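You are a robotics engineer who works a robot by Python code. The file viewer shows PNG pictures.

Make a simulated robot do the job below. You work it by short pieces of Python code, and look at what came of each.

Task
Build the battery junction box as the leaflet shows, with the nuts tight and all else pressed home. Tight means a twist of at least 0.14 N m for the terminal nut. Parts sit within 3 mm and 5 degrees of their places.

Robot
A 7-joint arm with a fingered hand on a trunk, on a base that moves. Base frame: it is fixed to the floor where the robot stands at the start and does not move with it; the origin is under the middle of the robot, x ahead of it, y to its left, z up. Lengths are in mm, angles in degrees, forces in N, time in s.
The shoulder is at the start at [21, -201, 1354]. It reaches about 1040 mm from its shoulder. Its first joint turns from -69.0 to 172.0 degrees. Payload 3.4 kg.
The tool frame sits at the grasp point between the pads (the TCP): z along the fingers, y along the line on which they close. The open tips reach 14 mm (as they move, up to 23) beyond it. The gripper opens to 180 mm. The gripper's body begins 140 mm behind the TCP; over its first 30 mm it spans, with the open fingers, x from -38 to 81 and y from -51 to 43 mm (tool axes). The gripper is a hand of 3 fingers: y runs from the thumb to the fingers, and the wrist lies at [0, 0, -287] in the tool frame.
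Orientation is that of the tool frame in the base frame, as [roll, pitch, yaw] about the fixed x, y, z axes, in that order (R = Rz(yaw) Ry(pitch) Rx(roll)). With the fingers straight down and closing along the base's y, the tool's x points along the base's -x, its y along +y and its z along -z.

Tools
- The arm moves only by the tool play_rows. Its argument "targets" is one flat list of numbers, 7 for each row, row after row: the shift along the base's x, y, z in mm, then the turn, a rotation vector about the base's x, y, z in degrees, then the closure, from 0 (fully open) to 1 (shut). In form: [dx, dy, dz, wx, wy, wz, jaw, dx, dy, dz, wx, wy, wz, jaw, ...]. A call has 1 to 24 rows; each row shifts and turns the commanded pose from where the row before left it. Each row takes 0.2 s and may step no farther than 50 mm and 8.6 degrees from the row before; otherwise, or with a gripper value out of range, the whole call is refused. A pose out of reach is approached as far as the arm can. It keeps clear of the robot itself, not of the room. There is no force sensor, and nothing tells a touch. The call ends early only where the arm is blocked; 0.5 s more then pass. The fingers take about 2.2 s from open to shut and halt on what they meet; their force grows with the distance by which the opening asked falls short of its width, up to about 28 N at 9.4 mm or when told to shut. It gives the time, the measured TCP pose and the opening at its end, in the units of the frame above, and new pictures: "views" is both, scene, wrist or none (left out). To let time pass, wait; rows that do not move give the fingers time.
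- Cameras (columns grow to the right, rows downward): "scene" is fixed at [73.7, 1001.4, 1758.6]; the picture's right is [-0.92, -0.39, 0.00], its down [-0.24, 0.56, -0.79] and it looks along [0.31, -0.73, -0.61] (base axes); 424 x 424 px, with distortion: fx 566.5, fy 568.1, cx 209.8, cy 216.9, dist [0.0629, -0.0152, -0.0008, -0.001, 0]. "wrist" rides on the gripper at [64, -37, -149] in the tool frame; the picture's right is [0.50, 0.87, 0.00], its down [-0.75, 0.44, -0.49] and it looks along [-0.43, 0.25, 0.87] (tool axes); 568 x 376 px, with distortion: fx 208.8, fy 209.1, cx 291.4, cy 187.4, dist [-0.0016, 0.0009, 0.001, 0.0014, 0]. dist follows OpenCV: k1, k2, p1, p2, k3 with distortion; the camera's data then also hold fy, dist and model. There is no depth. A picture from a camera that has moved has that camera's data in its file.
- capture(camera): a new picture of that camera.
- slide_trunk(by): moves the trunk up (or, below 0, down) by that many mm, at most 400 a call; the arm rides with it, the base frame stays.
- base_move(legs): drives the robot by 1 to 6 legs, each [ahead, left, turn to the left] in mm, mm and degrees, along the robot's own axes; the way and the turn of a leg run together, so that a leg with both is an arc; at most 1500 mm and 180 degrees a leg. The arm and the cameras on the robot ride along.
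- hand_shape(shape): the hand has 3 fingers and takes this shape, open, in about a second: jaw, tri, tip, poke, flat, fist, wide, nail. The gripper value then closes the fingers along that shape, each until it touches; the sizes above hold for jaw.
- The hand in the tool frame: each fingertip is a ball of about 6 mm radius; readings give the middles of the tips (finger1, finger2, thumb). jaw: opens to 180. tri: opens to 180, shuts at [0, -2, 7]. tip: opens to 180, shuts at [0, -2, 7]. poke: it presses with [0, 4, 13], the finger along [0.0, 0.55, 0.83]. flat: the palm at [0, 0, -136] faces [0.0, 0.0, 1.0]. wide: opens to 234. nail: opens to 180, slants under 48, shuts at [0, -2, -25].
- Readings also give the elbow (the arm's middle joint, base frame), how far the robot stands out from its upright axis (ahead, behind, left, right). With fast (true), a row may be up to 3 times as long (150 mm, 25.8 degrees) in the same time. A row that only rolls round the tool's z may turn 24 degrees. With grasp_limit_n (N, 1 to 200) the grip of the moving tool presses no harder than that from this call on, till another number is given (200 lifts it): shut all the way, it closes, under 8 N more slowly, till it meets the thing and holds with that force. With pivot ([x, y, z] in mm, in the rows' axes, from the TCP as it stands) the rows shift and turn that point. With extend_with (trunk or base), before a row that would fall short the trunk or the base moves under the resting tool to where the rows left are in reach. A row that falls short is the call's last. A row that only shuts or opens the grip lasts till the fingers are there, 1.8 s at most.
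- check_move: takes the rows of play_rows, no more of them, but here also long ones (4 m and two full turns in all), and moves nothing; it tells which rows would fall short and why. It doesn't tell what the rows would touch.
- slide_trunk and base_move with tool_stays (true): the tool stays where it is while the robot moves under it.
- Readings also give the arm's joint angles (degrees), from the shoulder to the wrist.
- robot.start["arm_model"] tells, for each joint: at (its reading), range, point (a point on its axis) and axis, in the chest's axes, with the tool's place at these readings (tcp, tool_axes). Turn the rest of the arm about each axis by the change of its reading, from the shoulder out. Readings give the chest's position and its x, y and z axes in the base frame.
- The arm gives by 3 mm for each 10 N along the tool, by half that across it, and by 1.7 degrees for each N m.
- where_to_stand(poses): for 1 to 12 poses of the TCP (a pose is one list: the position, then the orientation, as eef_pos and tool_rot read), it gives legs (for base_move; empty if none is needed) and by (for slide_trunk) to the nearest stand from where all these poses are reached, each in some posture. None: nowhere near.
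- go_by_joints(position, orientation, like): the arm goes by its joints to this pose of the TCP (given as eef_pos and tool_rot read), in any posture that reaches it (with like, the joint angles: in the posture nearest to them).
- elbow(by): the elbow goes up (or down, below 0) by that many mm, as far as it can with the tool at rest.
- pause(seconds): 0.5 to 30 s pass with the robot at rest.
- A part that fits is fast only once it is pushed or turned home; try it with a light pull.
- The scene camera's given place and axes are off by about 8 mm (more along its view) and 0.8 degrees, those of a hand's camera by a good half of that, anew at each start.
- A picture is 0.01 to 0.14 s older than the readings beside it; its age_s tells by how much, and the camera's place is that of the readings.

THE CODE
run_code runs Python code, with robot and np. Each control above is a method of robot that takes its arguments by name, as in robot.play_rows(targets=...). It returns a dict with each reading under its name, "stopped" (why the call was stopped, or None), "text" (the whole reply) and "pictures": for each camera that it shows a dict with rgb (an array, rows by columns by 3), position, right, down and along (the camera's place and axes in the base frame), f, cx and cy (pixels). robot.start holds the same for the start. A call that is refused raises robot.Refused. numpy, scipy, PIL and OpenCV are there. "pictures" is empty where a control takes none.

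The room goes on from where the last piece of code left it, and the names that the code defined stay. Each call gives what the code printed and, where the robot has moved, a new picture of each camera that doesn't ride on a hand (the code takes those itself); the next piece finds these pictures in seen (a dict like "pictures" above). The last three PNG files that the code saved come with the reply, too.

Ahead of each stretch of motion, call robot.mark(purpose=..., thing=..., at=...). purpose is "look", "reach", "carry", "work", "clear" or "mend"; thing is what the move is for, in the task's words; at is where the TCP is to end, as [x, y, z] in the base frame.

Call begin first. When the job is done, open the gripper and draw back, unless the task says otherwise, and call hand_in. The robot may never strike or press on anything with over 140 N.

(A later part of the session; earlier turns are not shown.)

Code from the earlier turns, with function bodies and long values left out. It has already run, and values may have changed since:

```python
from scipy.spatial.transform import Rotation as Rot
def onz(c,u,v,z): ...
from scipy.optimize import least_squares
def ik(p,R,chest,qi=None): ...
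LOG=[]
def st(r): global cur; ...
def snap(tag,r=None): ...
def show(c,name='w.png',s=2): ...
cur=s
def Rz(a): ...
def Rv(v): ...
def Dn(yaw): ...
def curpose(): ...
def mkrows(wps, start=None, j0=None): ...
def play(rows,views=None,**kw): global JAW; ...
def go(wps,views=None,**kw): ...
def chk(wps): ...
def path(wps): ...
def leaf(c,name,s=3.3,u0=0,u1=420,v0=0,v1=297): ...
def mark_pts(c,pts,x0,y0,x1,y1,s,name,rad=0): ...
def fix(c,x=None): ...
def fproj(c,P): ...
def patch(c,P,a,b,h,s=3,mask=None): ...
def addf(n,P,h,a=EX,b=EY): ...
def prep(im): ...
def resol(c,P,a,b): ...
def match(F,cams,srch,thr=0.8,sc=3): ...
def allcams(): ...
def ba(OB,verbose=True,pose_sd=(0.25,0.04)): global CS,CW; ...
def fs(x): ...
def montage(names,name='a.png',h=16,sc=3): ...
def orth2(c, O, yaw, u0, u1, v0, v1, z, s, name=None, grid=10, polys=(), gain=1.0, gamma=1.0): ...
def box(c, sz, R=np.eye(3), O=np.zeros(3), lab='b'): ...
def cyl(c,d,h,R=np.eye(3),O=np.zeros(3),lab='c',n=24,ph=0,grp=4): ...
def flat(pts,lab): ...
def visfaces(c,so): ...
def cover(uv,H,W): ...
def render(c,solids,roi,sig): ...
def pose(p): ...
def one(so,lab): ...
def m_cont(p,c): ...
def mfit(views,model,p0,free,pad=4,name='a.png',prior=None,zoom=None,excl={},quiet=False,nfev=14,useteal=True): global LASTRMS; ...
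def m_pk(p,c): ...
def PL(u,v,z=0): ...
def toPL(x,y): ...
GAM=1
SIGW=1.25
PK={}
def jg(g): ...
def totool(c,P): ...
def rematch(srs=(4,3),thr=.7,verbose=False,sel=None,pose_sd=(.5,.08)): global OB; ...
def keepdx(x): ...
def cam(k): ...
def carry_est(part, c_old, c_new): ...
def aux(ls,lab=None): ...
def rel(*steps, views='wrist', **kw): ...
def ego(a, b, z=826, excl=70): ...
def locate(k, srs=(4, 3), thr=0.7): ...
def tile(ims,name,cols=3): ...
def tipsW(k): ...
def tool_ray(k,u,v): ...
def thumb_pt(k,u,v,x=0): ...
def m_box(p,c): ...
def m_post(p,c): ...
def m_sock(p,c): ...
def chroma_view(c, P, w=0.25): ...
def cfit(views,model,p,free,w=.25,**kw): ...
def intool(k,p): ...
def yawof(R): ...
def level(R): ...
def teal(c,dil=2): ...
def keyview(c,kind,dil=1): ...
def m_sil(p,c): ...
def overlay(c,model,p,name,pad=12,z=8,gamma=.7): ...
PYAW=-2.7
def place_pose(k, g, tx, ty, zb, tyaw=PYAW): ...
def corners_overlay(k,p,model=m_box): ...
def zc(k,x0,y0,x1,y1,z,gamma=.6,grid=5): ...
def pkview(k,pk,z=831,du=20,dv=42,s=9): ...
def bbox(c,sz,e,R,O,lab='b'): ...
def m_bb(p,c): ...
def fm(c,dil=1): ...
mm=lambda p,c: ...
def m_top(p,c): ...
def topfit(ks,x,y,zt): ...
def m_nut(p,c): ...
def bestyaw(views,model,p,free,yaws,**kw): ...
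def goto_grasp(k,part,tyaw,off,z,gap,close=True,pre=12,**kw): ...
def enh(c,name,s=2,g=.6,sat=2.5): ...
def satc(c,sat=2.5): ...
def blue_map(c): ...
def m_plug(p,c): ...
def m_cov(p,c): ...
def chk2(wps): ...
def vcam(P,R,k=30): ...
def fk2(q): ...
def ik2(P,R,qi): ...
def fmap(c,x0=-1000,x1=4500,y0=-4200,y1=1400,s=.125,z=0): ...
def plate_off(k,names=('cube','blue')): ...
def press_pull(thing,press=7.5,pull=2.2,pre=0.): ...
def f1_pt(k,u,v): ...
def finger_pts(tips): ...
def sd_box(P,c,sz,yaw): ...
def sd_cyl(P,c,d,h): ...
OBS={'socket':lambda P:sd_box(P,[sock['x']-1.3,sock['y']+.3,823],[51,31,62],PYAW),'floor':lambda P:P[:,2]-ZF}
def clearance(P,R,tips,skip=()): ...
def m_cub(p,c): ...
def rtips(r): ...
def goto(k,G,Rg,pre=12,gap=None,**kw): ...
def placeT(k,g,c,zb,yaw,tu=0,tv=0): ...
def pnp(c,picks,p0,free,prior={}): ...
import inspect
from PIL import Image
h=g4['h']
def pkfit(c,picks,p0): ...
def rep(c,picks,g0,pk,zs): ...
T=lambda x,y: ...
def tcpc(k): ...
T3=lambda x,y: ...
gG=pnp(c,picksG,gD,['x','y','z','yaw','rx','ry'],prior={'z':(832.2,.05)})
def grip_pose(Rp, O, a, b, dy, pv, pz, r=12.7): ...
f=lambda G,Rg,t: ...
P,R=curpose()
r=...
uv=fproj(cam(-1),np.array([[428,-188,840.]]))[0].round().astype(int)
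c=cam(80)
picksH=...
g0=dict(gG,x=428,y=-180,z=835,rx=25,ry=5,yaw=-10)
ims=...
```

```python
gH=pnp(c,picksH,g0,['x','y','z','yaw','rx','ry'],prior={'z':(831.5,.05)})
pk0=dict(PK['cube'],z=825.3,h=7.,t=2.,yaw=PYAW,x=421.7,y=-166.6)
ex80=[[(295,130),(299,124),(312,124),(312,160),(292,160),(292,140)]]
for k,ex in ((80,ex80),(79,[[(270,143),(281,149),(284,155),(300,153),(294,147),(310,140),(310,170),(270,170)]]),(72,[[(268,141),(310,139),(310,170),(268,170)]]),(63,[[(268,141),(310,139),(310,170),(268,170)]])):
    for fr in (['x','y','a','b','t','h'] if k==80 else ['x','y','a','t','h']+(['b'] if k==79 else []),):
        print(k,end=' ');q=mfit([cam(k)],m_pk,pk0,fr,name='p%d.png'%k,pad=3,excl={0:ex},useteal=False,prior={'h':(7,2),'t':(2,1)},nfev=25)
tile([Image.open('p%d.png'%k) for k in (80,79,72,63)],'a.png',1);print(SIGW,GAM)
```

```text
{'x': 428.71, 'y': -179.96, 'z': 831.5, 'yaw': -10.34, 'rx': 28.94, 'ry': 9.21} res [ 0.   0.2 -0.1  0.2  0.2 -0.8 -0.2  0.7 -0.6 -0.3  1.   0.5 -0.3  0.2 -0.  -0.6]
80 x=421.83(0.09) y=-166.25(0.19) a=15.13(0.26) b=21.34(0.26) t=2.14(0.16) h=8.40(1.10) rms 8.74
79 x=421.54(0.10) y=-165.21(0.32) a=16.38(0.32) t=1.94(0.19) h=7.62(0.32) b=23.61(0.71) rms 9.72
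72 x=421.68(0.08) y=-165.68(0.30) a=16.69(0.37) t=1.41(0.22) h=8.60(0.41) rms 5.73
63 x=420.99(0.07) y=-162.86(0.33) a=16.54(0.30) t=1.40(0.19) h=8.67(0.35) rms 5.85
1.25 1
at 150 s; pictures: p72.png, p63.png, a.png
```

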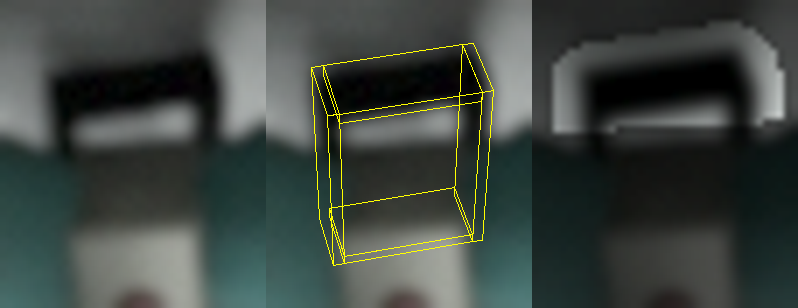

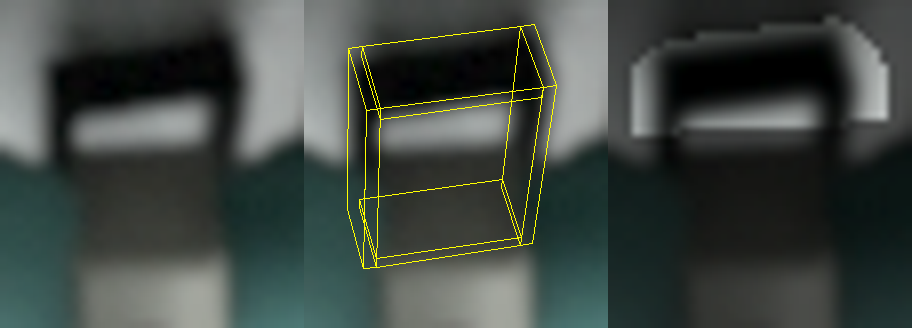

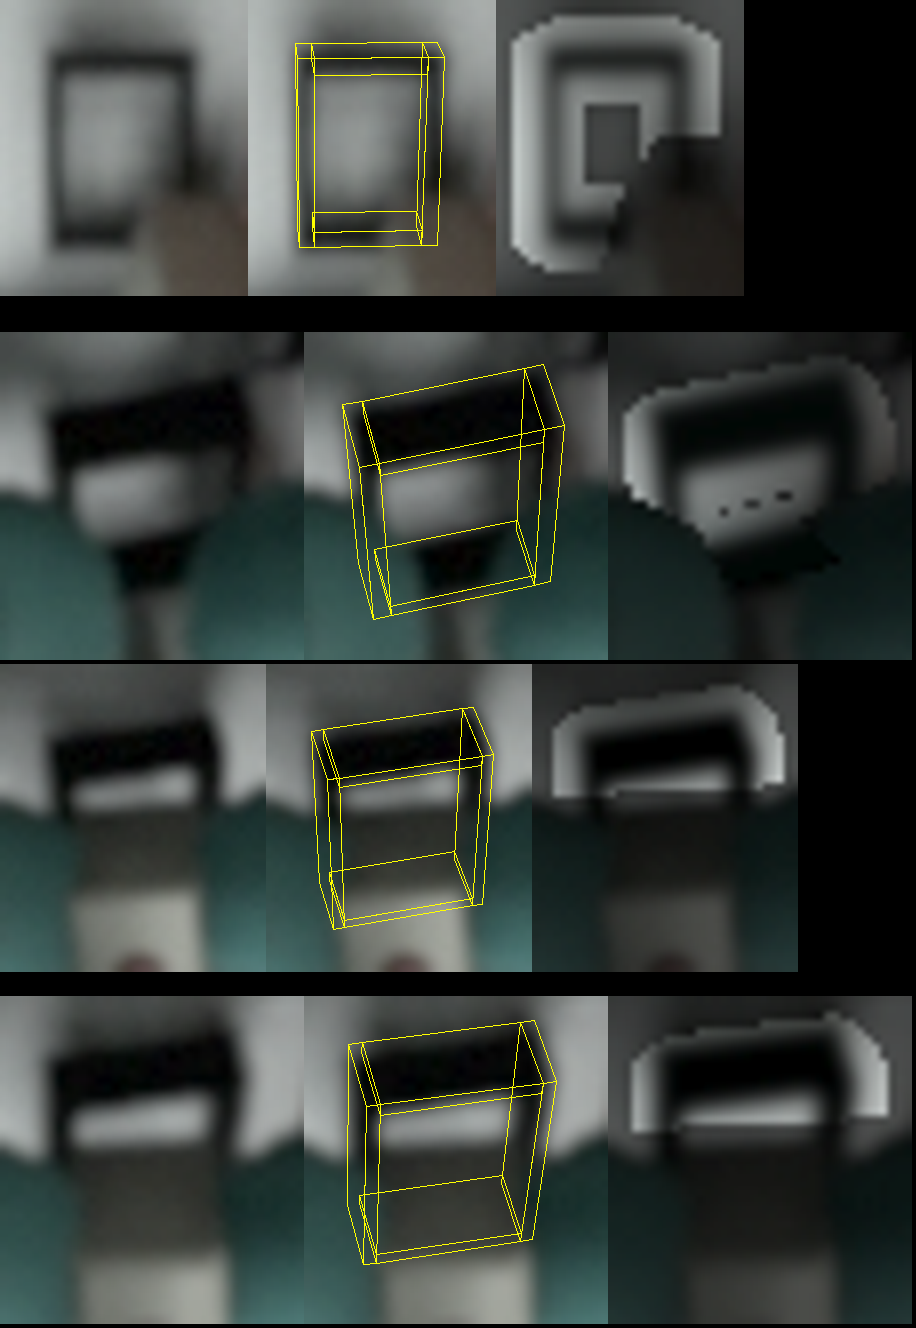

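```python
RpH,OH=pose(gH);PC=np.array([421.7,-166.4,0])
def cl(G,Rg,t,names): return [round(float((OBS[n]((finger_pts(t)[:,:3]@Rg.T+G).copy())-finger_pts(t)[:,3]).min()),1) for n in names]
def gp(Rp,O,a,b,pv,pz,mir=False,r=12.7,r2=14.):
    # pair of fingers pinches the long sides at pv; a: lean toward the pair's end, b: lean toward -u
    s=-1 if mir else 1
    Rg=Rp@Rv([-a*s,0,0])@Rv([0,-b,0])@Dn(0 if mir else 60);tp=rtips(r);tp[:,2]=6.4
    m=(tp[0]+tp[1])/2 if mir else (tp[0]+tp[2])/2;tp[2 if mir else 1,:2]*=r2/r
    return O+Rp@[0,pv*s,pz]-Rg@m,Rg,tp
print('grasp now, mirrored: socket,wall,post4')
for a in (-8,0,8):
    for b in (0,5,10,15):
        G,Rg,tp=gp(RpH,OH,a,b,5.5,19,True);print(a,b,cl(G,Rg,tp,['socket','wR','post4']),cl(G,Rg,rtips(17),['socket','wR','post4']),(tp@Rg.T+G).round(0).tolist())
print('place: socket,post4')
for mir in (False,True):
  s=-1 if mir else 1
  for tu,tv in ((10,10),(12,12),(14,12),(12,15),(15,15)):
    z0=833.3-max(20*np.sin(np.radians(tv)),14*np.sin(np.radians(tu)))-1+10*np.sin(np.radians(tv))+7*np.sin(np.radians(tu))
    print(mir,tu,tv,round(z0,1),[(b,cl(*gp(Rz(PYAW)@Rv([-tv*s,-tu,0]),PC+[.3,-.4*s,z0],4,b,5,19,mir),['socket','post4'])) for b in (0,5,10)])
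```

```text
grasp now, mirrored: socket,wall,post4
-8 0 [-3.1, -1.4, 19.7] [-3.2, -2.9, 17.7] [[440.0, -196.0, 844.0], [418.0, -193.0, 847.0], [433.0, -176.0, 853.0]]
-8 5 [-0.5, -0.6, 18.9] [-0.7, -1.7, 16.9] [[440.0, -196.0, 844.0], [418.0, -192.0, 846.0], [433.0, -176.0, 853.0]]
-8 10 [2.0, 0.2, 18.0] [1.6, -1.2, 16.2] [[440.0, -196.0, 845.0], [418.0, -192.0, 845.0], [433.0, -176.0, 853.0]]
-8 15 [2.8, -0.7, 16.9] [2.3, -2.4, 15.3] [[440.0, -197.0, 846.0], [418.0, -192.0, 844.0], [433.0, -176.0, 853.0]]
0 0 [-2.5, -1.4, 20.0] [-2.7, -3.2, 17.9] [[440.0, -196.0, 844.0], [418.0, -193.0, 847.0], [433.0, -177.0, 855.0]]
0 5 [-0.2, -0.6, 19.2] [-0.5, -1.9, 17.0] [[440.0, -196.0, 844.0], [418.0, -192.0, 846.0], [433.0, -177.0, 855.0]]
0 10 [2.1, 0.2, 18.3] [1.6, -1.3, 16.1] [[440.0, -197.0, 845.0], [418.0, -192.0, 845.0], [433.0, -177.0, 855.0]]
0 15 [2.6, -0.4, 17.3] [2.0, -2.4, 15.3] [[439.0, -197.0, 846.0], [418.0, -191.0, 844.0], [433.0, -177.0, 855.0]]
8 0 [-1.8, -1.4, 20.3] [-2.2, -3.5, 18.0] [[440.0, -196.0, 844.0], [418.0, -193.0, 847.0], [433.0, -178.0, 857.0]]
8 5 [0.2, -0.7, 19.3] [-0.2, -2.2, 17.0] [[440.0, -196.0, 844.0], [418.0, -192.0, 846.0], [433.0, -178.0, 857.0]]
8 10 [2.0, 0.1, 18.5] [1.4, -1.3, 16.1] [[440.0, -197.0, 845.0], [418.0, -192.0, 845.0], [433.0, -178.0, 857.0]]
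8 15 [2.5, -0.1, 17.5] [1.9, -2.1, 15.2] [[439.0, -197.0, 846.0], [418.0, -191.0, 845.0], [433.0, -178.0, 857.0]]
place: socket,post4
False 10 10 831.8 [(0, [1.2, 4.7]), (5, [3.1, 4.0]), (10, [4.9, 3.4])]
False 12 12 831.7 [(0, [3.0, 4.6]), (5, [4.7, 4.0]), (10, [6.3, 3.4])]
False 14 12 831.9 [(0, [4.2, 4.1]), (5, [5.9, 3.5]), (10, [7.4, 2.9])]
False 12 15 831.2 [(0, [3.6, 5.5]), (5, [5.1, 4.9]), (10, [6.4, 4.4])]
False 15 15 831.5 [(0, [5.3, 4.7]), (5, [6.8, 4.2]), (10, [8.0, 3.7])]
True 10 10 831.8 [(0, [-0.4, -1.2]), (5, [1.9, -2.4]), (10, [4.3, -3.4])]
True 12 12 831.7 [(0, [1.5, -2.2]), (5, [3.8, -3.2]), (10, [5.9, -4.6])]
True 14 12 831.9 [(0, [2.9, -3.0]), (5, [5.2, -3.9]), (10, [7.3, -5.5])]
True 12 15 831.2 [(0, [2.3, -2.0]), (5, [4.2, -3.1]), (10, [6.1, -4.2])]
True 15 15 831.5 [(0, [4.2, -3.1]), (5, [6.2, -4.4]), (10, [7.9, -5.4])]
at 150 s; pictures: none, as the robot has not moved
```

```python
def finger_pts(tips):
    # (point, radius) along each finger in the tool frame; the last link is a paddle 21 mm wide
    out=[]
    for t,a in zip(tips,(30,150,270)):
        e=np.array([np.cos(np.radians(a)),np.sin(np.radians(a)),0]);n=np.array([-e[1],e[0],0]);t=np.array(t,float);r=t@e
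        sl=np.interp(r,[5,22,34,60],[.58,.49,.41,.2])
        for s_ in np.arange(0,84,2.):
            q=t+e*sl*s_-[0,0,s_];out.append(np.r_[q,5.8 if s_<4 else 6.5 if s_<70 else 8])
            if 1<s_<22:
                wv=min(4.3,s_*1.0);out+=[np.r_[q+n*wv,6.2],np.r_[q-n*wv,6.2]]
    return np.array(out)
t0=np.array([[10.4,6,6.3],[-9.6,5,6],[0,-13.2,6.4]])
for k in (54,57,58,59,60,63,64,66,70): print(k,cl(*tcpc(k),t0,['socket','post4']),end='; ')
print()
def gp(Rp,O,a,b,pv,pz,mir=False,r=12.7,r2=14.,dy=0,du=0):
    s=-1 if mir else 1
    Rg=Rp@Rv([-a*s,0,0])@Rv([0,-b,0])@Dn((0 if mir else 60)+dy);tp=rtips(r);tp[:,2]=6.4
    m=(tp[0]+tp[1])/2 if mir else (tp[0]+tp[2])/2;tp[2 if mir else 1,:2]*=r2/r
    return O+Rp@[du,pv*s,pz]-Rg@m,Rg,tp
res=[]
for a in (-25,-15,-8,0,8):
  for b in (5,10,15,20):
    for dy in (-5,5,15):
      for pv in (4,6.5):
        for pz in (19,20.5):
            G,Rg,tp=gp(RpH,OH,a,b,pv,pz,True,dy=dy);to=tp.copy();to[:,:2]*=1.3
            v=cl(G,Rg,tp,['socket','wR'])+cl(G,Rg,to,['socket','wR']);res.append((min(v),a,b,dy,pv,pz,v,((tp@Rg.T+G-OH)@RpH).round(0).tolist()))
for x in sorted(res,key=lambda t:-t[0])[:14]: print(x)
```

```text
54 [-1.1, -0.4]; 57 [1.9, -1.2]; 58 [1.8, -1.2]; 59 [3.0, -0.8]; 60 [1.7, -1.5]; 63 [2.7, 0.0]; 64 [0.5, -0.5]; 66 [-0.1, -1.4]; 70 [0.8, -0.1]; 
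(0.5, -8, 5, 15, 4, 20.5, [1.0, 1.2, 2.3, 0.5], [[11.0, -1.0, 21.0], [-11.0, -7.0, 20.0], [-5.0, 15.0, 17.0]])
(0.3, -25, 10, 5, 4, 20.5, [0.3, 1.2, 0.3, 0.9], [[11.0, -2.0, 22.0], [-11.0, -6.0, 19.0], [-2.0, 14.0, 12.0]])
(0.2, -15, 5, 15, 4, 20.5, [0.2, 1.5, 1.5, 0.9], [[11.0, -1.0, 21.0], [-11.0, -7.0, 20.0], [-5.0, 15.0, 15.0]])
(0.0, -25, 10, 15, 6.5, 20.5, [1.3, 0.0, 2.6, 0.7], [[10.0, -3.0, 21.0], [-10.0, -10.0, 20.0], [-5.0, 11.0, 11.0]])
(0.0, -15, 10, 15, 4, 20.5, [0.4, 0.6, 1.8, 0.0], [[10.0, -1.0, 22.0], [-10.0, -7.0, 19.0], [-5.0, 15.0, 15.0]])
(-0.1, -25, 10, 5, 6.5, 20.5, [0.7, -0.0, 0.7, -0.1], [[11.0, -5.0, 22.0], [-11.0, -8.0, 19.0], [-2.0, 12.0, 12.0]])
(-0.1, -8, 5, 15, 6.5, 20.5, [3.2, 0.1, 4.1, -0.1], [[11.0, -4.0, 21.0], [-11.0, -9.0, 20.0], [-5.0, 13.0, 17.0]])
(-0.1, 0, 5, 15, 4, 20.5, [2.0, 0.9, 3.3, -0.1], [[11.0, -1.0, 21.0], [-11.0, -7.0, 20.0], [-5.0, 16.0, 20.0]])
(-0.3, -25, 10, 5, 4, 19, [0.5, -0.1, 0.4, -0.3], [[11.0, -2.0, 20.0], [-11.0, -6.0, 18.0], [-2.0, 14.0, 10.0]])
(-0.3, -25, 15, 5, 4, 20.5, [0.9, 0.2, 0.8, -0.3], [[11.0, -2.0, 23.0], [-11.0, -6.0, 18.0], [-2.0, 14.0, 12.0]])
(-0.3, -15, 5, 15, 6.5, 20.5, [2.3, 0.2, 3.7, -0.3], [[11.0, -4.0, 21.0], [-11.0, -9.0, 20.0], [-5.0, 12.0, 15.0]])
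(-0.3, -15, 10, 5, 4, 20.5, [-0.1, 1.1, -0.3, 0.5], [[11.0, -3.0, 22.0], [-11.0, -5.0, 19.0], [-2.0, 16.0, 15.0]])
(-0.5, -15, 10, 15, 6.5, 20.5, [2.6, -0.5, 4.0, -0.2], [[10.0, -3.0, 22.0], [-10.0, -10.0, 19.0], [-5.0, 12.0, 15.0]])
(-0.6, -25, 5, 15, 6.5, 20.5, [1.3, -0.3, 2.6, -0.6], [[11.0, -4.0, 20.0], [-11.0, -9.0, 21.0], [-5.0, 11.0, 12.0]])
at 150 s; pictures: none, as the robot has not moved
```

```python
def gq(Rp,O,a,b,pv,pz,end=-1,single=0,r=12.7,r2=14.,dy=0,du=0):
    # single: index of the finger on the end face; end: +1 if the pinching pair is at the part's +v end
    az=(30,150,270)[single];yaw=az-90*end+dy
    Rg=Rp@Rv([-a*end,0,0])@Rv([0,-b,0])@Dn(yaw);tp=rtips(r);tp[:,2]=6.4
    m=np.delete(tp,single,0).mean(0);tp[single,:2]*=r2/r
    return O+Rp@[du,pv*end,pz]-Rg@m,Rg,tp
G,Rg,tp=gq(RpH,OH,-14,8,4.5,19.8,-1,0,dy=8);print(G,Rot.from_matrix(Rg).as_euler('xyz',degrees=True),((tp@Rg.T+G-OH)@RpH).round(0).tolist())
for off in ((0,0,0),(0,0,7),(-3,0,12),(-4,-2,22),(-6,-3,40)): print(off,cl(G+off,Rg,rtips(18.5),['socket','wR','post4','stud4']))
robot.mark(purpose='mend',thing='white cube',at=[float(v) for v in G])
r=go([(G+[-8,-4,58],Rg,jg(27)),(G+[-5,-2,20],None,jg(25)),(G+[-5,-2,20],None,None)],views='wrist');snap('before cube pick',r);locate(-1)
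show(LOG[-1],'w.png');overlay(cam(-1),m_cub,gH,'a.png',pad=22,z=10,gamma=.55)
```

```text
[ 429.2 -189.3  854.2] [171.5 -12.5 118.7] [[-3.0, 15.0, 15.0], [11.0, -3.0, 21.0], [-11.0, -6.0, 19.0]]
(0, 0, 0) [1.1, -1.0, 13.7, 22.2]
(0, 0, 7) [1.1, 6.0, 14.5, 22.2]
(-3, 0, 12) [4.1, 11.0, 14.4, 20.4]
(-4, -2, 22) [5.0, 21.1, 21.1, 21.5]
(-6, -3, 40) [8.9, 39.2, 34.2, 27.3]
t 152.6 pos [422.2, -191.4, 874.3] rot [171.7, -12.5, 118.7] gap 24.1 stop None q [61.8, 86.0, -78.5, 120.1, 91.1, -66.5, 3.8]
   tips [[12.0, 6.8, 5.5], [-12.5, 7.4, 6.2], [-0.3, -15.4, 6.1]]
pic 81 before cube pick [ 356.  -192.3 1027.1]
locate 81 [0.85, -1.29, 0.69, 0.09, -0.06, 0.12] hole1:0.6 hole2:0.6 nut2:0.2 nut3:0.5 nut1:0.3 pk3:0.4 pc0:0.4 pc1:0.1 pc3:0.4 pc5:0.9 pc8:0.3 pc9:0.6
at 153 s; pictures: scene, w.png, a.png
```

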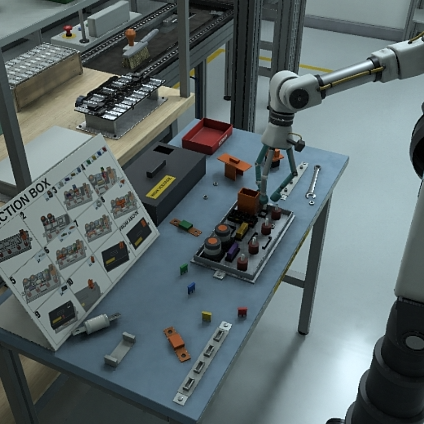

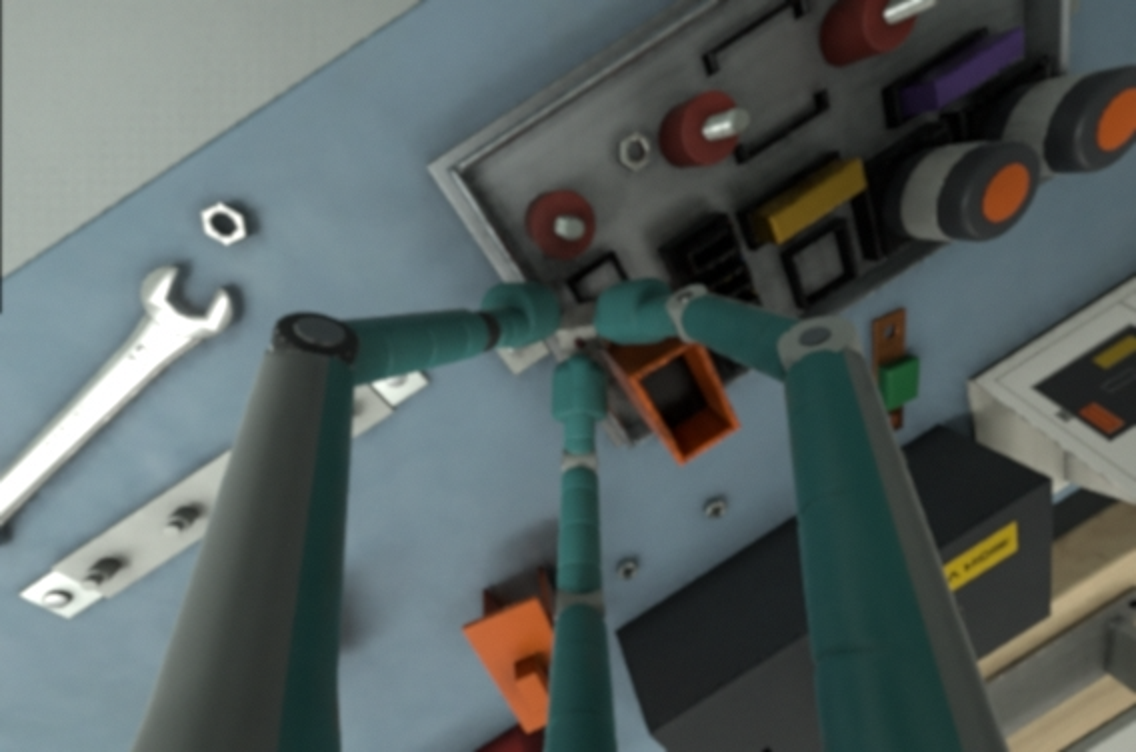

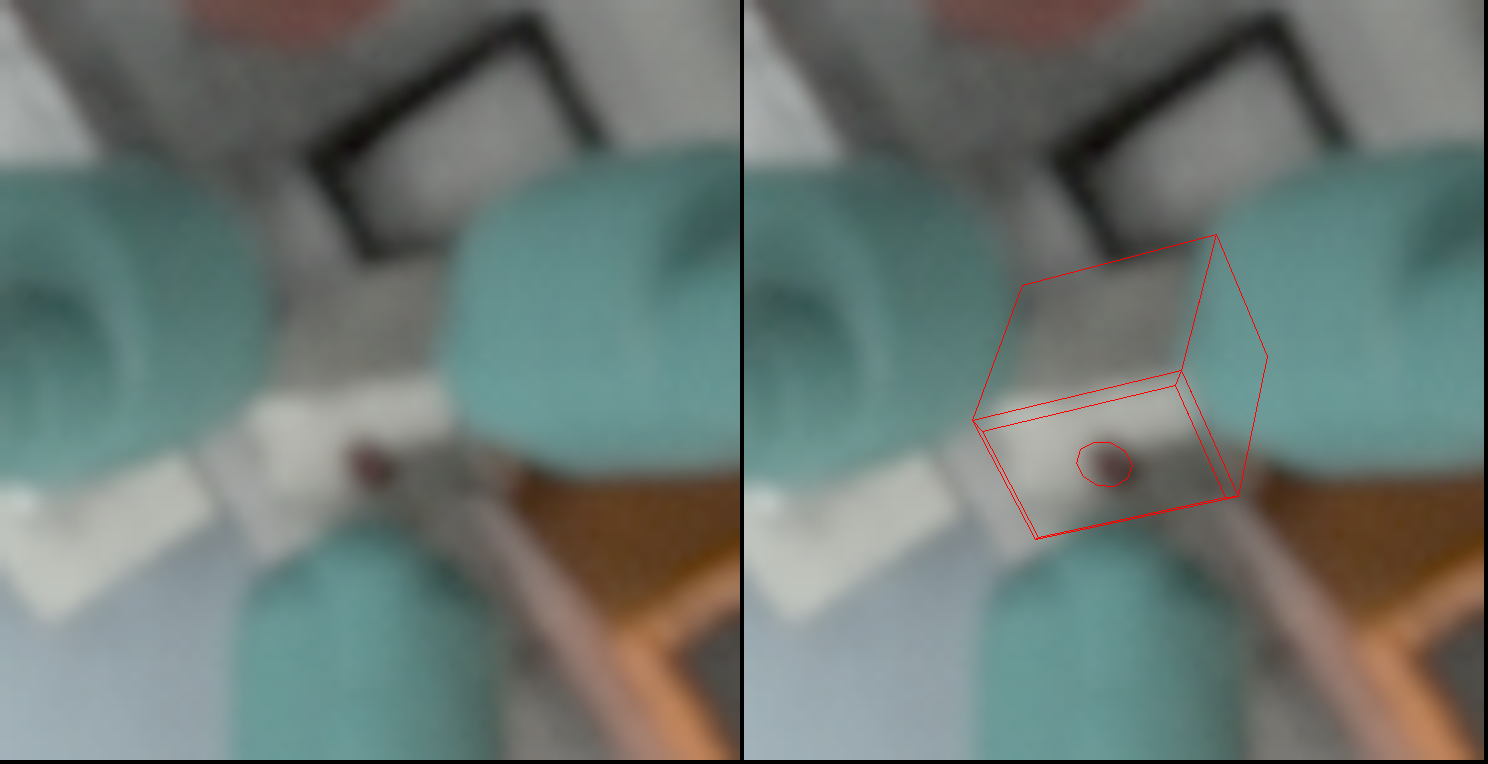

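```python
r2=robot.capture(camera='wrist');print(r2['text'][:700])
print([(round(177.5*(1-0),0),) for _ in ()]);
for k in range(20,82):
    t=LOG[k]['tips'];print(k,LOG[k]['tag'][:14],np.hypot(t[:,0],t[:,1]).round(1),end=' | ')
tile([zc(81,240,130,340,220,6,.6,0),zc(r2['pictures']['wrist'],240,130,340,220,6,.6,0)],'a.png')
```

```text
taken
[]
20 grip yel [ 9.3  8.4 15.1] | 21 yel over pocke [ 5.5  6.1 15.7] | 22 yel at rim [ 5.5  5.1 15.7] | 23 yel in [ 5.5  5.7 15.7] | 24 yel in2 [ 5.5  5.1 15.7] | 25 yel level [ 6.6  5.1 15.7] | 26 yel in3 [ 6.6  5.1 15.7] | 27 yel press [ 5.   5.1 17.2] | 28 yel press2 [ 6.   5.1 16. ] | 29 yel pull [ 5.9  5.1 16.1] | 30 over blue [33.6 33.  33.9] | 31 grip blue [22.8 19.5 10.2] | 32 lost [22.8 19.5 10.2] | 33 lost2 [22.8 19.5 10.2] | 34 search1 [95.7 97.6 96.3] | 35 search2 [97.5 95.7 96.9] | 36 pass plate [97.5 95.7 96.9] | 37 right side [97.5 95.7 96.9] | 38 low1 [97.5 95.7 96.9] | 39 low2 [97.5 95.7 96.9] | 40 pass cube [26.5 26.4 27.6] | 41 over pur [24.5 24.1 23.9] | 42 grip pur [ 9.   8.9 13.7] | 43 pur over pocke [ 5.4  6.1 13.3] | 44 pur in [ 5.4  6.8 12.4] | 45 purple part pr [ 6.8  6.8 12.4] | 46 purple part pu [ 6.8  6.8 12.4] | 47 over cube [23.2 23.5 24.7] | 48 at cube [21.2 21.5 20.4] | 49 grip cube [13.1 12.  12.6] | 50 cube lifted [13.1 12.  12.5] | 51 cube over pock [13.5 10.5 12.5] | 52 cube at rim [13.7 10.5 12.8] | 53 cube leaned [13.   9.4 12.8] | 54 cube foot in [12.7  9.4 12.8] | 55 cube deeper [12.7  9.4 14. ] | 56 cube unloaded [12.7  9.4 14. ] | 57 cube leaned mo [12.6 10.2 13.4] | 58 cube sunk [11.9 11.3 11.9] | 59 cube sunk 2 [13.6 12.3 11.2] | 60 cube sunk 3 [13.6 12.3 11.2] | 61 cube released [17.1 14.5 13.2] | 62 cube regripped [12.3 10.5 13.2] | 63 cube over pock [12.2 10.5 13.9] | 64 cube foot in 2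 [11.1 10.3 13.9] | 65 cube foot in 3 [11.4 10.8 13.9] | 66 cube foot in 4 [11.3 10.8 12.5] | 67 cube to wall [11.8 10.3 12.5] | 68 cube righted [12.3 10.4 13.4] | 69 cube above rim [12.3 10.4 13.4] | 70 cube on rim [12.3 10.4 13.4] | 71 cube on rim 2 [12.  10.4 14.2] | 72 cube over pock [12.7  7.8 14.9] | 73 cube foot in 5 [11.2  9.6 14.9] | 74 cube foot in 6 [11.   9.6 14.4] | 75 cube foot in 7 [12.6  9.6 14.4] | 76 cube ready [12.6  9.6 14.4] | 77 cube ready 2 [12.3 10.1 14.4] | 78 cube released  [16.3 15.4 16.9] | 79 cube regripped [ 9.9 11.9 11.9] | 80 over the falle [36.  35.9 37.3] | 81 before cube pi [13.8 14.5 15.4] |
at 153 s; pictures: a.png
```

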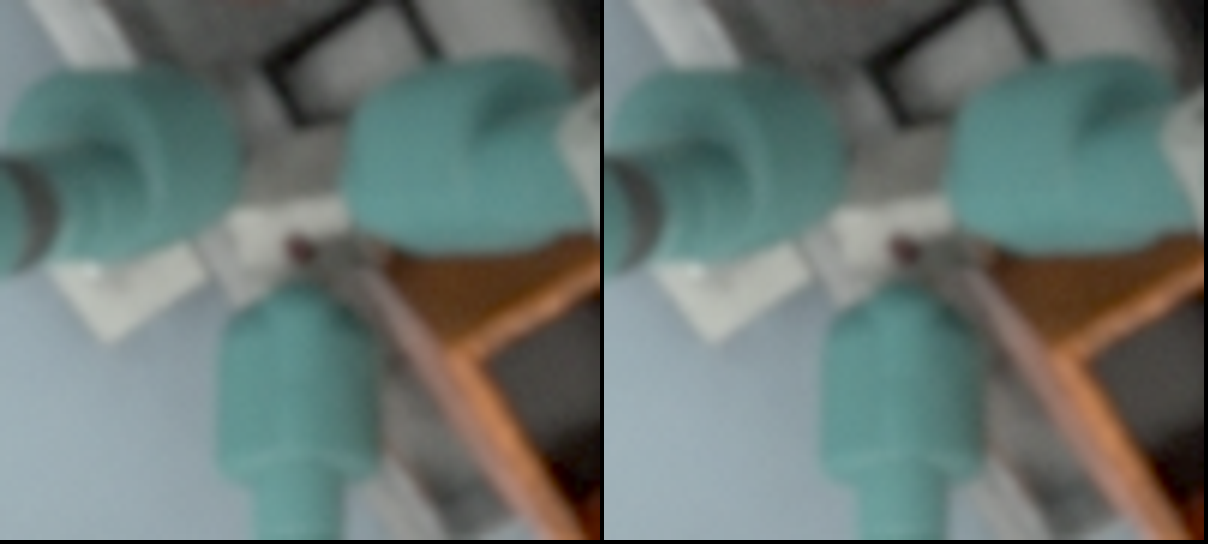

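```python
P,R=tcpc(81);d=G-P;w=Rot.from_matrix(Rg@R.T).as_rotvec(degrees=True);print(P,d,w)
r=rel((d[0]-2,d[1],d[2]+11,w,jg(31),2),(0,0,0),(1.7,0,-5,0,None,1),(0,0,-5.5,0,None,2),(0,0,0));snap('at leaning cube',r);locate(-1)
P,R=tcpc(-1);tips=np.array(cur['fingertips']);print(P-G,((tips@R.T+P-OH)@RpH).round(1).tolist(),cl(P,R,tips,['socket','wR']))
overlay(cam(-1),m_cub,gH,'a.png',pad=22,z=10,gamma=.55)
```

```text
[ 421.6 -190.6  873. ] [  7.6   1.3 -18.7] [-0.  -0.3  0. ]
t 154.4 pos [428.6, -191.6, 859.3] rot [171.4, -12.5, 118.7] gap 31.6 stop None q [60.5, 84.4, -79.0, 118.2, 90.0, -64.8, 3.4]
   tips [[19.4, 10.9, 7.6], [-18.7, 11.6, 7.0], [-0.6, -20.5, 7.0]]
pic 82 at leaning cube [ 362.8 -190.8 1011.2]
locate 82 [0.3, -1.05, 0.25, 0.03, 0.01, 0.16] hole1:0.8 hole2:1.2 nut2:0.4 nut3:0.4 nut1:0.4 pk3:0.5 pc0:0.5 pc1:0.2 pc5:1.1 pc8:0.3 pc9:0.4
[-0.2  0.   3.6] [[-4.7, 24.3, 14.4], [18.9, -3.6, 25.3], [-17.2, -10.1, 21.6]] [1.5, 2.4]
at 154 s; pictures: scene, a.png
```

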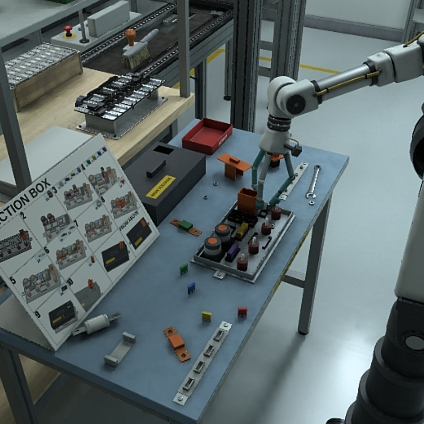

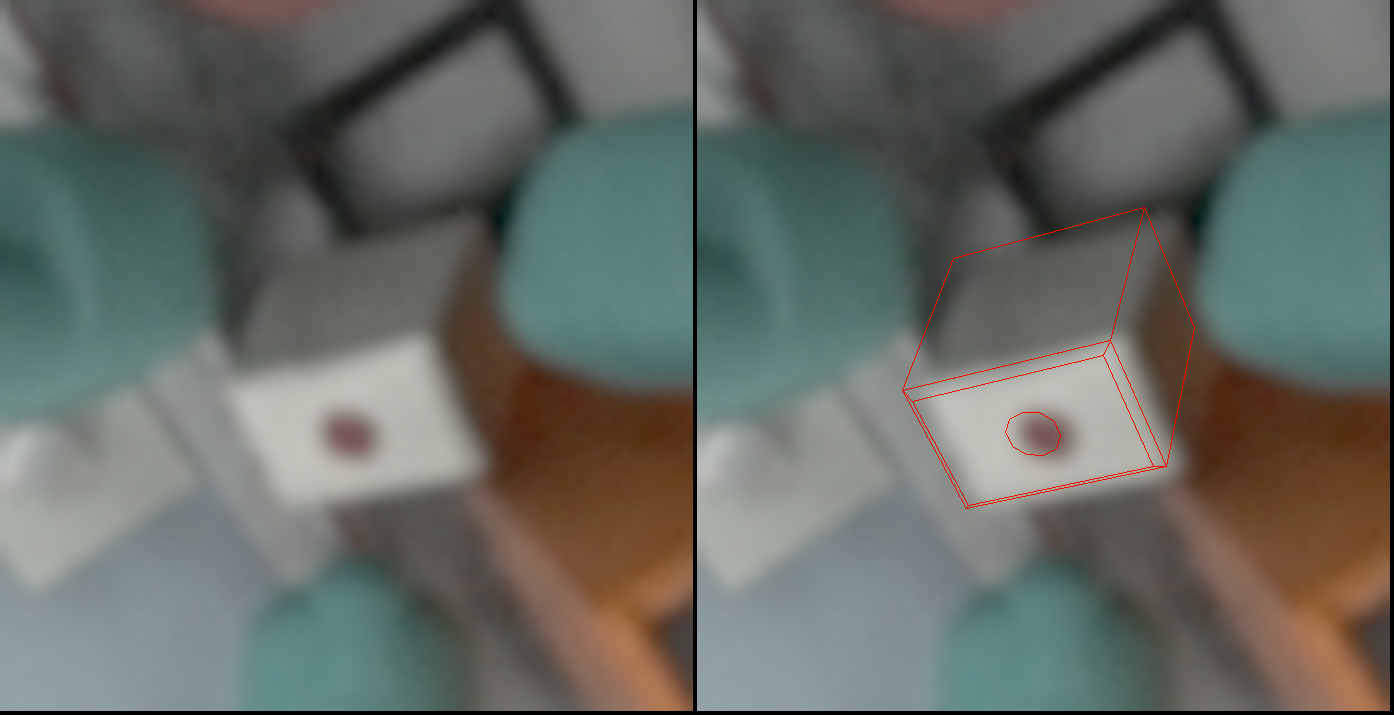

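```python
c=cam(82);so=m_cub(gH,c);uv=np.concatenate([fproj(c,s_['V']) for s_ in so]);x0,y0=np.floor(uv.min(0))-22;U=lambda x,y:(x/9+x0-.5,y/9+y0-.5)
print(Image.open('a.png').size,x0,y0,uv.max(0))
zc(82,262,130,318,186,16,.55,2).save('a.png')
W=tips@R.T+P;print(W.round(1))
# wall top edges in two views
for k,(x,y,X,Y) in ((80,(255,140,325,165)),(82,(225,105,300,185))): print(k)
zc(82,205,70,300,190,8,.6,10).save('b.png')
```

```text
(1394, 715) 250.0 123.0 [304.8 179. ]
[[ 429.8 -165.8  856.3]
 [ 448.2 -198.3  848.7]
 [ 411.3 -197.   847.9]]
80
82
at 154 s; pictures: a.png, b.png
```

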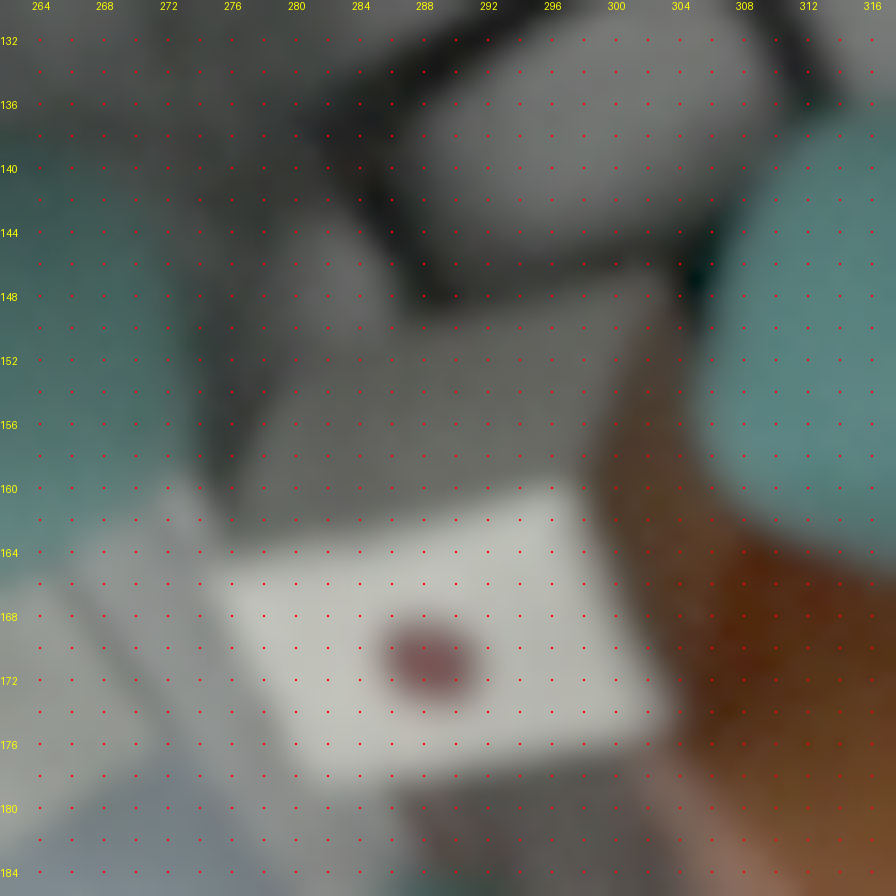

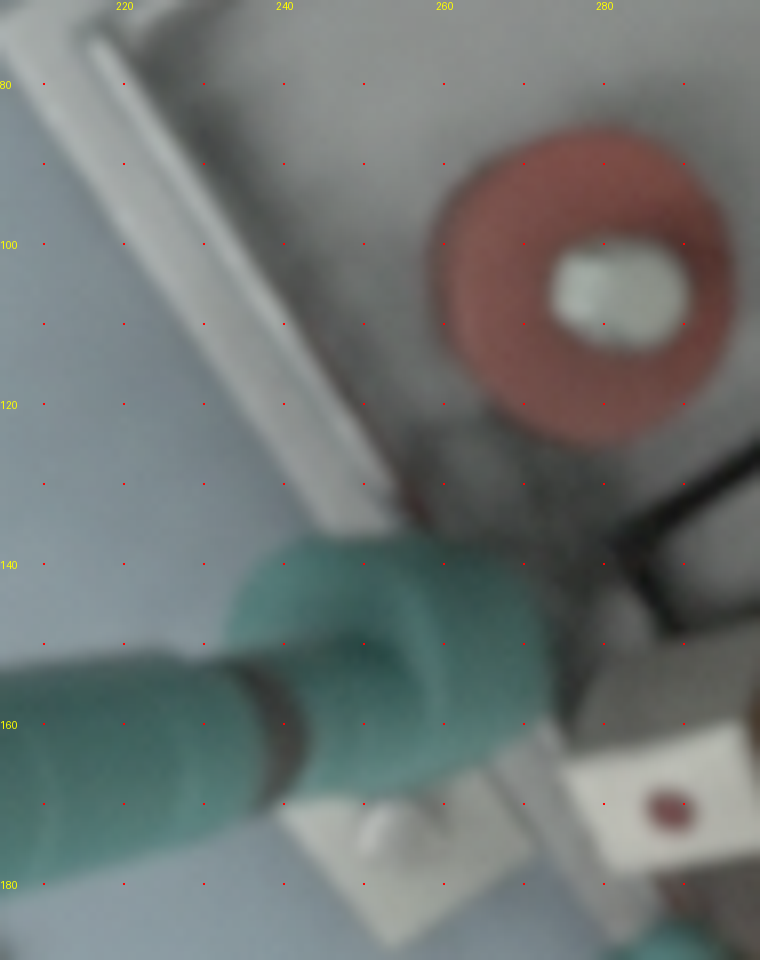

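```python
def mpnp(vp,p0,free,prior={}):
    # several pictures; picks are in units of the box's half sizes (x,y) and height (z)
    def f(x):
        p=dict(p0,**dict(zip(free,x)));R_,O=pose(p);S_=np.array([p['a']/2,p['b']/2,p['h']])
        return np.r_[np.concatenate([(fproj(c_,(np.array([a for a,b in pk],float)*S_)@R_.T+O)-np.array([b for a,b in pk])).ravel() for c_,pk in vp])/.4,[(p[k]-v[0])/v[1] for k,v in prior.items()]]
    r=least_squares(f,[p0.get(k,0) for k in free]);p=dict(p0,**dict(zip(free,map(float,r.x))));print({k:round(p[k],2) for k in free},'res',np.round(r.fun*.4,1));return p
v80=[(tuple(np.array(a)/[7,10,h]),b) for a,b in picksH]
v82=[((-1,1,1),(297.2,159.6)),((1,1,1),(303.8,175.4)),((1,-1,1),(281.3,179.0)),((-1,-1,1),(275.2,165.0)),((-1,1,0),(302.3,146.3)),((0,0,1),(288.5,171.0))]
gI=mpnp([(cam(80),v80),(cam(82),v82)],gH,['x','y','z','yaw','rx','ry','a','b','h']);RpI,OI=pose(gI)
print('tips now',((tips@R.T+P-OI)@RpI).round(1).tolist())
res=[]
for a in (-30,-22,-14,-6):
  for b in (0,5,10,15):
    for dy in (-12,-5,2,9,16):
      for pv in (-1,1,3):
        for pz in (18.5,20,21):
            G,Rg,tp=gq(RpI,OI,a,b,pv,pz,-1,0,dy=dy);W=tp@Rg.T+G;L=(W-OI)@RpI
            # height over the wall's top (its inner edge at y=-193.5)
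            hw=[np.hypot(max(w_[1]+193.5+.047*(w_[0]-417),0),w_[2]-840.6)-7.3 for w_ in W[1:]]
            v=cl(G,Rg,tp,['socket'])+[round(min(hw),1),round(21.3-L[1:,2].max(),1)];res.append((min(v),a,b,dy,pv,pz,v,L.round(0).tolist()))
for x in sorted(res,key=lambda t:-t[0])[:14]: print(x)
```

```text
{'x': 428.7, 'y': -178.5, 'z': 835.51, 'yaw': -11.44, 'rx': 29.21, 'ry': 8.18, 'a': 13.67, 'b': 19.31, 'h': 22.08} res [-0.1  0.1 -0.4  0.5 -0.2 -0.7 -0.5  0.4 -0.2 -0.4  1.4  0.8 -0.1 -0.2 -0.3 -0.6  0.5  1.  -0.2 -0.6  0.1  0.2 -0.5  0.8 -0.5 -0.6  0.6 -0.7]
tips now [[-3.8, 21.1, 11.6], [20.4, -6.3, 22.1], [-15.7, -13.3, 19.4]]
(0.5, -6, 5, 9, 3, 20, [0.5, np.float64(3.8), np.float64(0.5)], [[-3.0, 17.0, 18.0], [11.0, -1.0, 21.0], [-11.0, -5.0, 19.0]])
(0.2, -6, 10, 9, 3, 18.5, [0.2, np.float64(2.1), np.float64(1.1)], [[-3.0, 17.0, 16.0], [11.0, -1.0, 20.0], [-11.0, -5.0, 17.0]])
(np.float64(0.2), -6, 15, 9, 3, 18.5, [0.6, np.float64(1.5), np.float64(0.2)], [[-3.0, 17.0, 16.0], [10.0, -1.0, 21.0], [-10.0, -5.0, 16.0]])
(-0.1, -14, 10, 9, 3, 20, [-0.1, np.float64(3.1), np.float64(-0.1)], [[-3.0, 16.0, 15.0], [11.0, -1.0, 21.0], [-11.0, -5.0, 19.0]])
(-0.2, -22, 15, 2, 3, 18.5, [-0.2, np.float64(2.1), np.float64(0.3)], [[-1.0, 16.0, 11.0], [11.0, -2.0, 21.0], [-11.0, -4.0, 16.0]])
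(np.float64(-0.2), -14, 5, 9, 3, 21, [0.1, np.float64(4.4), np.float64(-0.2)], [[-3.0, 16.0, 16.0], [11.0, -1.0, 22.0], [-11.0, -5.0, 20.0]])
(-0.2, -6, 5, 9, 3, 18.5, [-0.2, np.float64(2.8), np.float64(2.0)], [[-3.0, 17.0, 16.0], [11.0, -1.0, 19.0], [-11.0, -5.0, 18.0]])
(-0.4, -14, 5, 9, 3, 20, [-0.4, np.float64(3.7), np.float64(0.8)], [[-3.0, 16.0, 15.0], [11.0, -1.0, 21.0], [-11.0, -5.0, 19.0]])
(-0.4, -14, 15, 2, 3, 18.5, [-0.4, np.float64(2.4), np.float64(0.1)], [[-1.0, 17.0, 13.0], [11.0, -2.0, 21.0], [-11.0, -4.0, 16.0]])
(np.float64(-0.4), -6, 10, 9, 3, 20, [0.9, np.float64(3.1), np.float64(-0.4)], [[-3.0, 17.0, 17.0], [11.0, -1.0, 22.0], [-11.0, -5.0, 18.0]])
(np.float64(-0.5), -6, 5, 9, 3, 21, [1.0, np.float64(4.5), np.float64(-0.5)], [[-3.0, 17.0, 19.0], [11.0, -1.0, 22.0], [-11.0, -5.0, 20.0]])
(-0.6, -30, 10, 2, 3, 20, [-0.6, np.float64(3.7), np.float64(-0.2)], [[-1.0, 15.0, 10.0], [11.0, -2.0, 21.0], [-11.0, -4.0, 19.0]])
(-0.6, -14, 15, 9, 3, 18.5, [-0.6, np.float64(1.4), np.float64(0.5)], [[-3.0, 16.0, 13.0], [10.0, -1.0, 21.0], [-10.0, -5.0, 16.0]])
(-0.6, -6, 0, 9, 3, 20, [-0.6, np.float64(3.1), np.float64(1.1)], [[-3.0, 17.0, 18.0], [11.0, -1.0, 20.0], [-11.0, -5.0, 20.0]])
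at 154 s; pictures: none, as the robot has not moved
```

```python
gJ=pnp(cam(82),[(tuple(np.array(a)*[7,10,22.3]),b) for a,b in v82],dict(gI,a=14,b=20,h=22.3),['x','y','z','yaw','rx','ry'],prior={'z':(833.5,.05),'rx':(29,1),'ry':(8.7,1),'yaw':(-11,1)});RpJ,OJ=pose(gJ)
G,Rg,tp=gq(RpJ,OJ,-12,8,3.2,19.6,-1,0,dy=8);print(G-P,(tp@Rg.T+G).round(1).tolist(),cl(G,Rg,tp,['socket']))
w=Rot.from_matrix(Rg@R.T).as_rotvec(degrees=True);d=G-P+[0,0,2.6];print(d,w)
robot.mark(purpose='mend',thing='white cube',at=[float(v) for v in G])
r=rel((0,0,3.5,0,None,1),(d[0],d[1],0,w,jg(24),2),(0,0,d[2]-3.5,0,jg(20),2),(0,0,0,0,jg(10),3),(0,0,0),(0,0,0),grasp_limit_n=7);snap('leaning cube gripped',r);locate(-1)
P,R=tcpc(-1);tips=np.array(cur['fingertips']);print(P-G,((tips@R.T+P-OJ)@RpJ).round(1).tolist())
overlay(cam(-1),m_cub,gJ,'a.png',pad=22,z=10,gamma=.55)
```

```text
{'x': 429.83, 'y': -178.28, 'z': 833.5, 'yaw': -11.8, 'rx': 29.77, 'ry': 7.23} res [ 0.6  0.8 -0.1 -0.4 -0.3  0.3 -0.9  0.5  0.1 -0.4  0.5 -0.7]
[ 0.4  2.4 -1.1] [[430.8, -171.6, 854.9], [440.4, -191.9, 849.4], [418.5, -190.1, 848.2]] [0.3]
[0.4 2.4 1.5] [ 2.2 -2.3 -2.2]
t 156.8 pos [431.4, -189.7, 859.4] rot [168.1, -13.0, 117.3] gap 20.2 stop None q [59.5, 86.5, -79.2, 119.6, 90.3, -60.0, 3.9]
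   tips [[9.1, 5.3, 5.2], [-9.5, 6.4, 5.3], [-0.1, -14.2, 4.9]]
pic 83 leaning cube gripped [ 357.2 -192.1 1008.9]
locate 83 [0.23, -1.08, 0.4, 0.02, 0.01, 0.25] hole2:0.6 nut2:0.5 nut3:0.4 nut1:0.2 pk3:0.4 pc0:0.6 pc1:0.3 pc5:0.8 pc8:0.4 pc9:0.4
[ 1.  -1.2  1.9] [[-1.4, 13.5, 19.2], [10.8, 0.2, 23.8], [-11.1, -5.6, 22.1]]
at 157 s; pictures: scene, a.png
```

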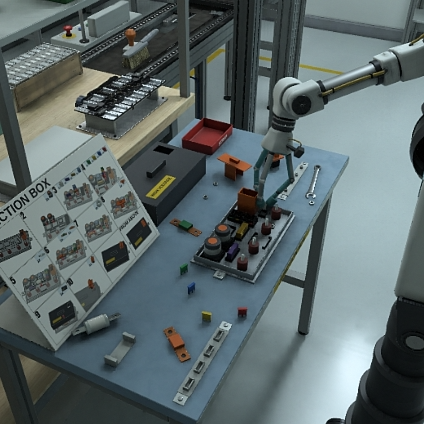

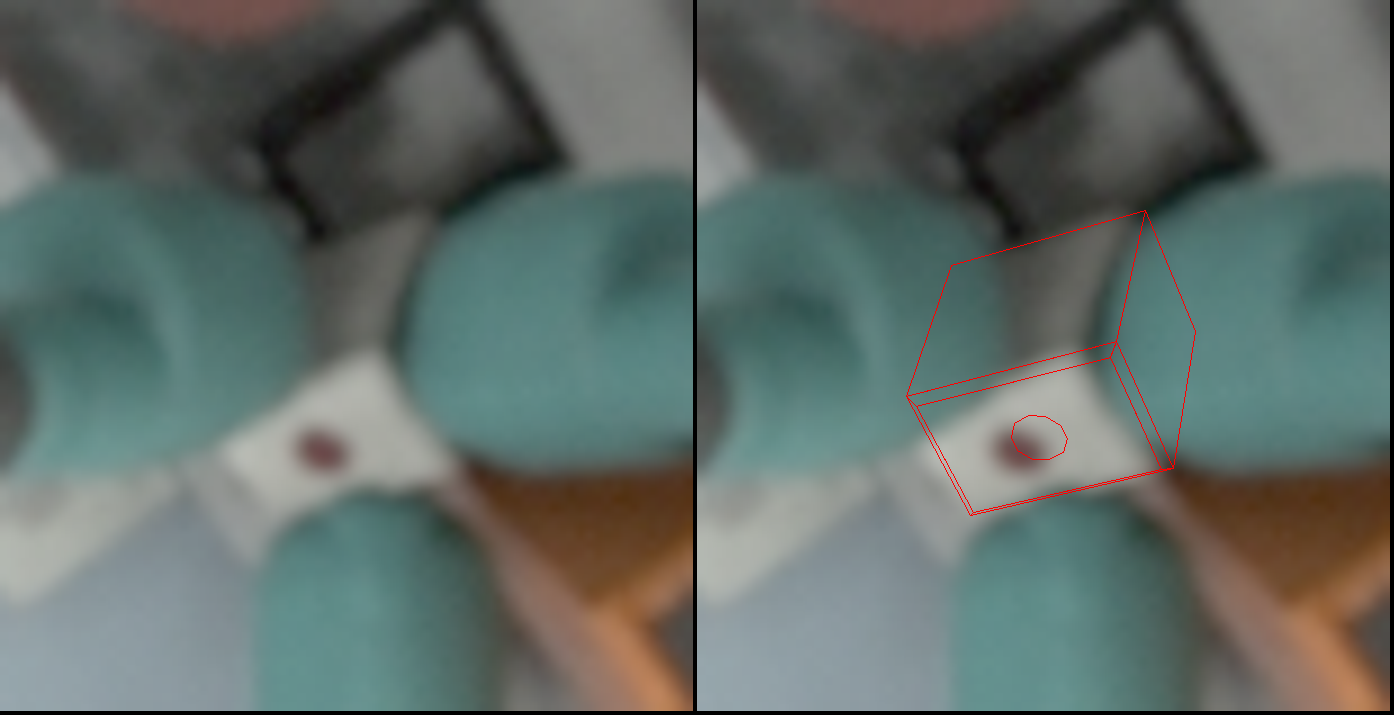

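```python
robot.mark(purpose='mend',thing='white cube',at=[427.,-191.,875.])
r=rel((-1,0,5,0,None,2),(-3,-1,10,0,None,2),(0,0,0));snap('leaning cube lifted',r)
tile([zc(k,255,125,325,195,9,.55,0) for k in (83,84)],'a.png')
```

```text
t 158.2 pos [426.6, -190.1, 871.9] rot [168.2, -13.0, 117.3] gap 18.0 stop None q [60.1, 87.7, -78.3, 120.9, 91.2, -61.3, 4.1]
   tips [[8.6, 5.1, 5.5], [-9.1, 5.1, 4.7], [-0.1, -14.1, 5.7]]
pic 84 leaning cube lifted [ 352.6 -191.6 1022. ]
at 158 s; pictures: scene, a.png
```

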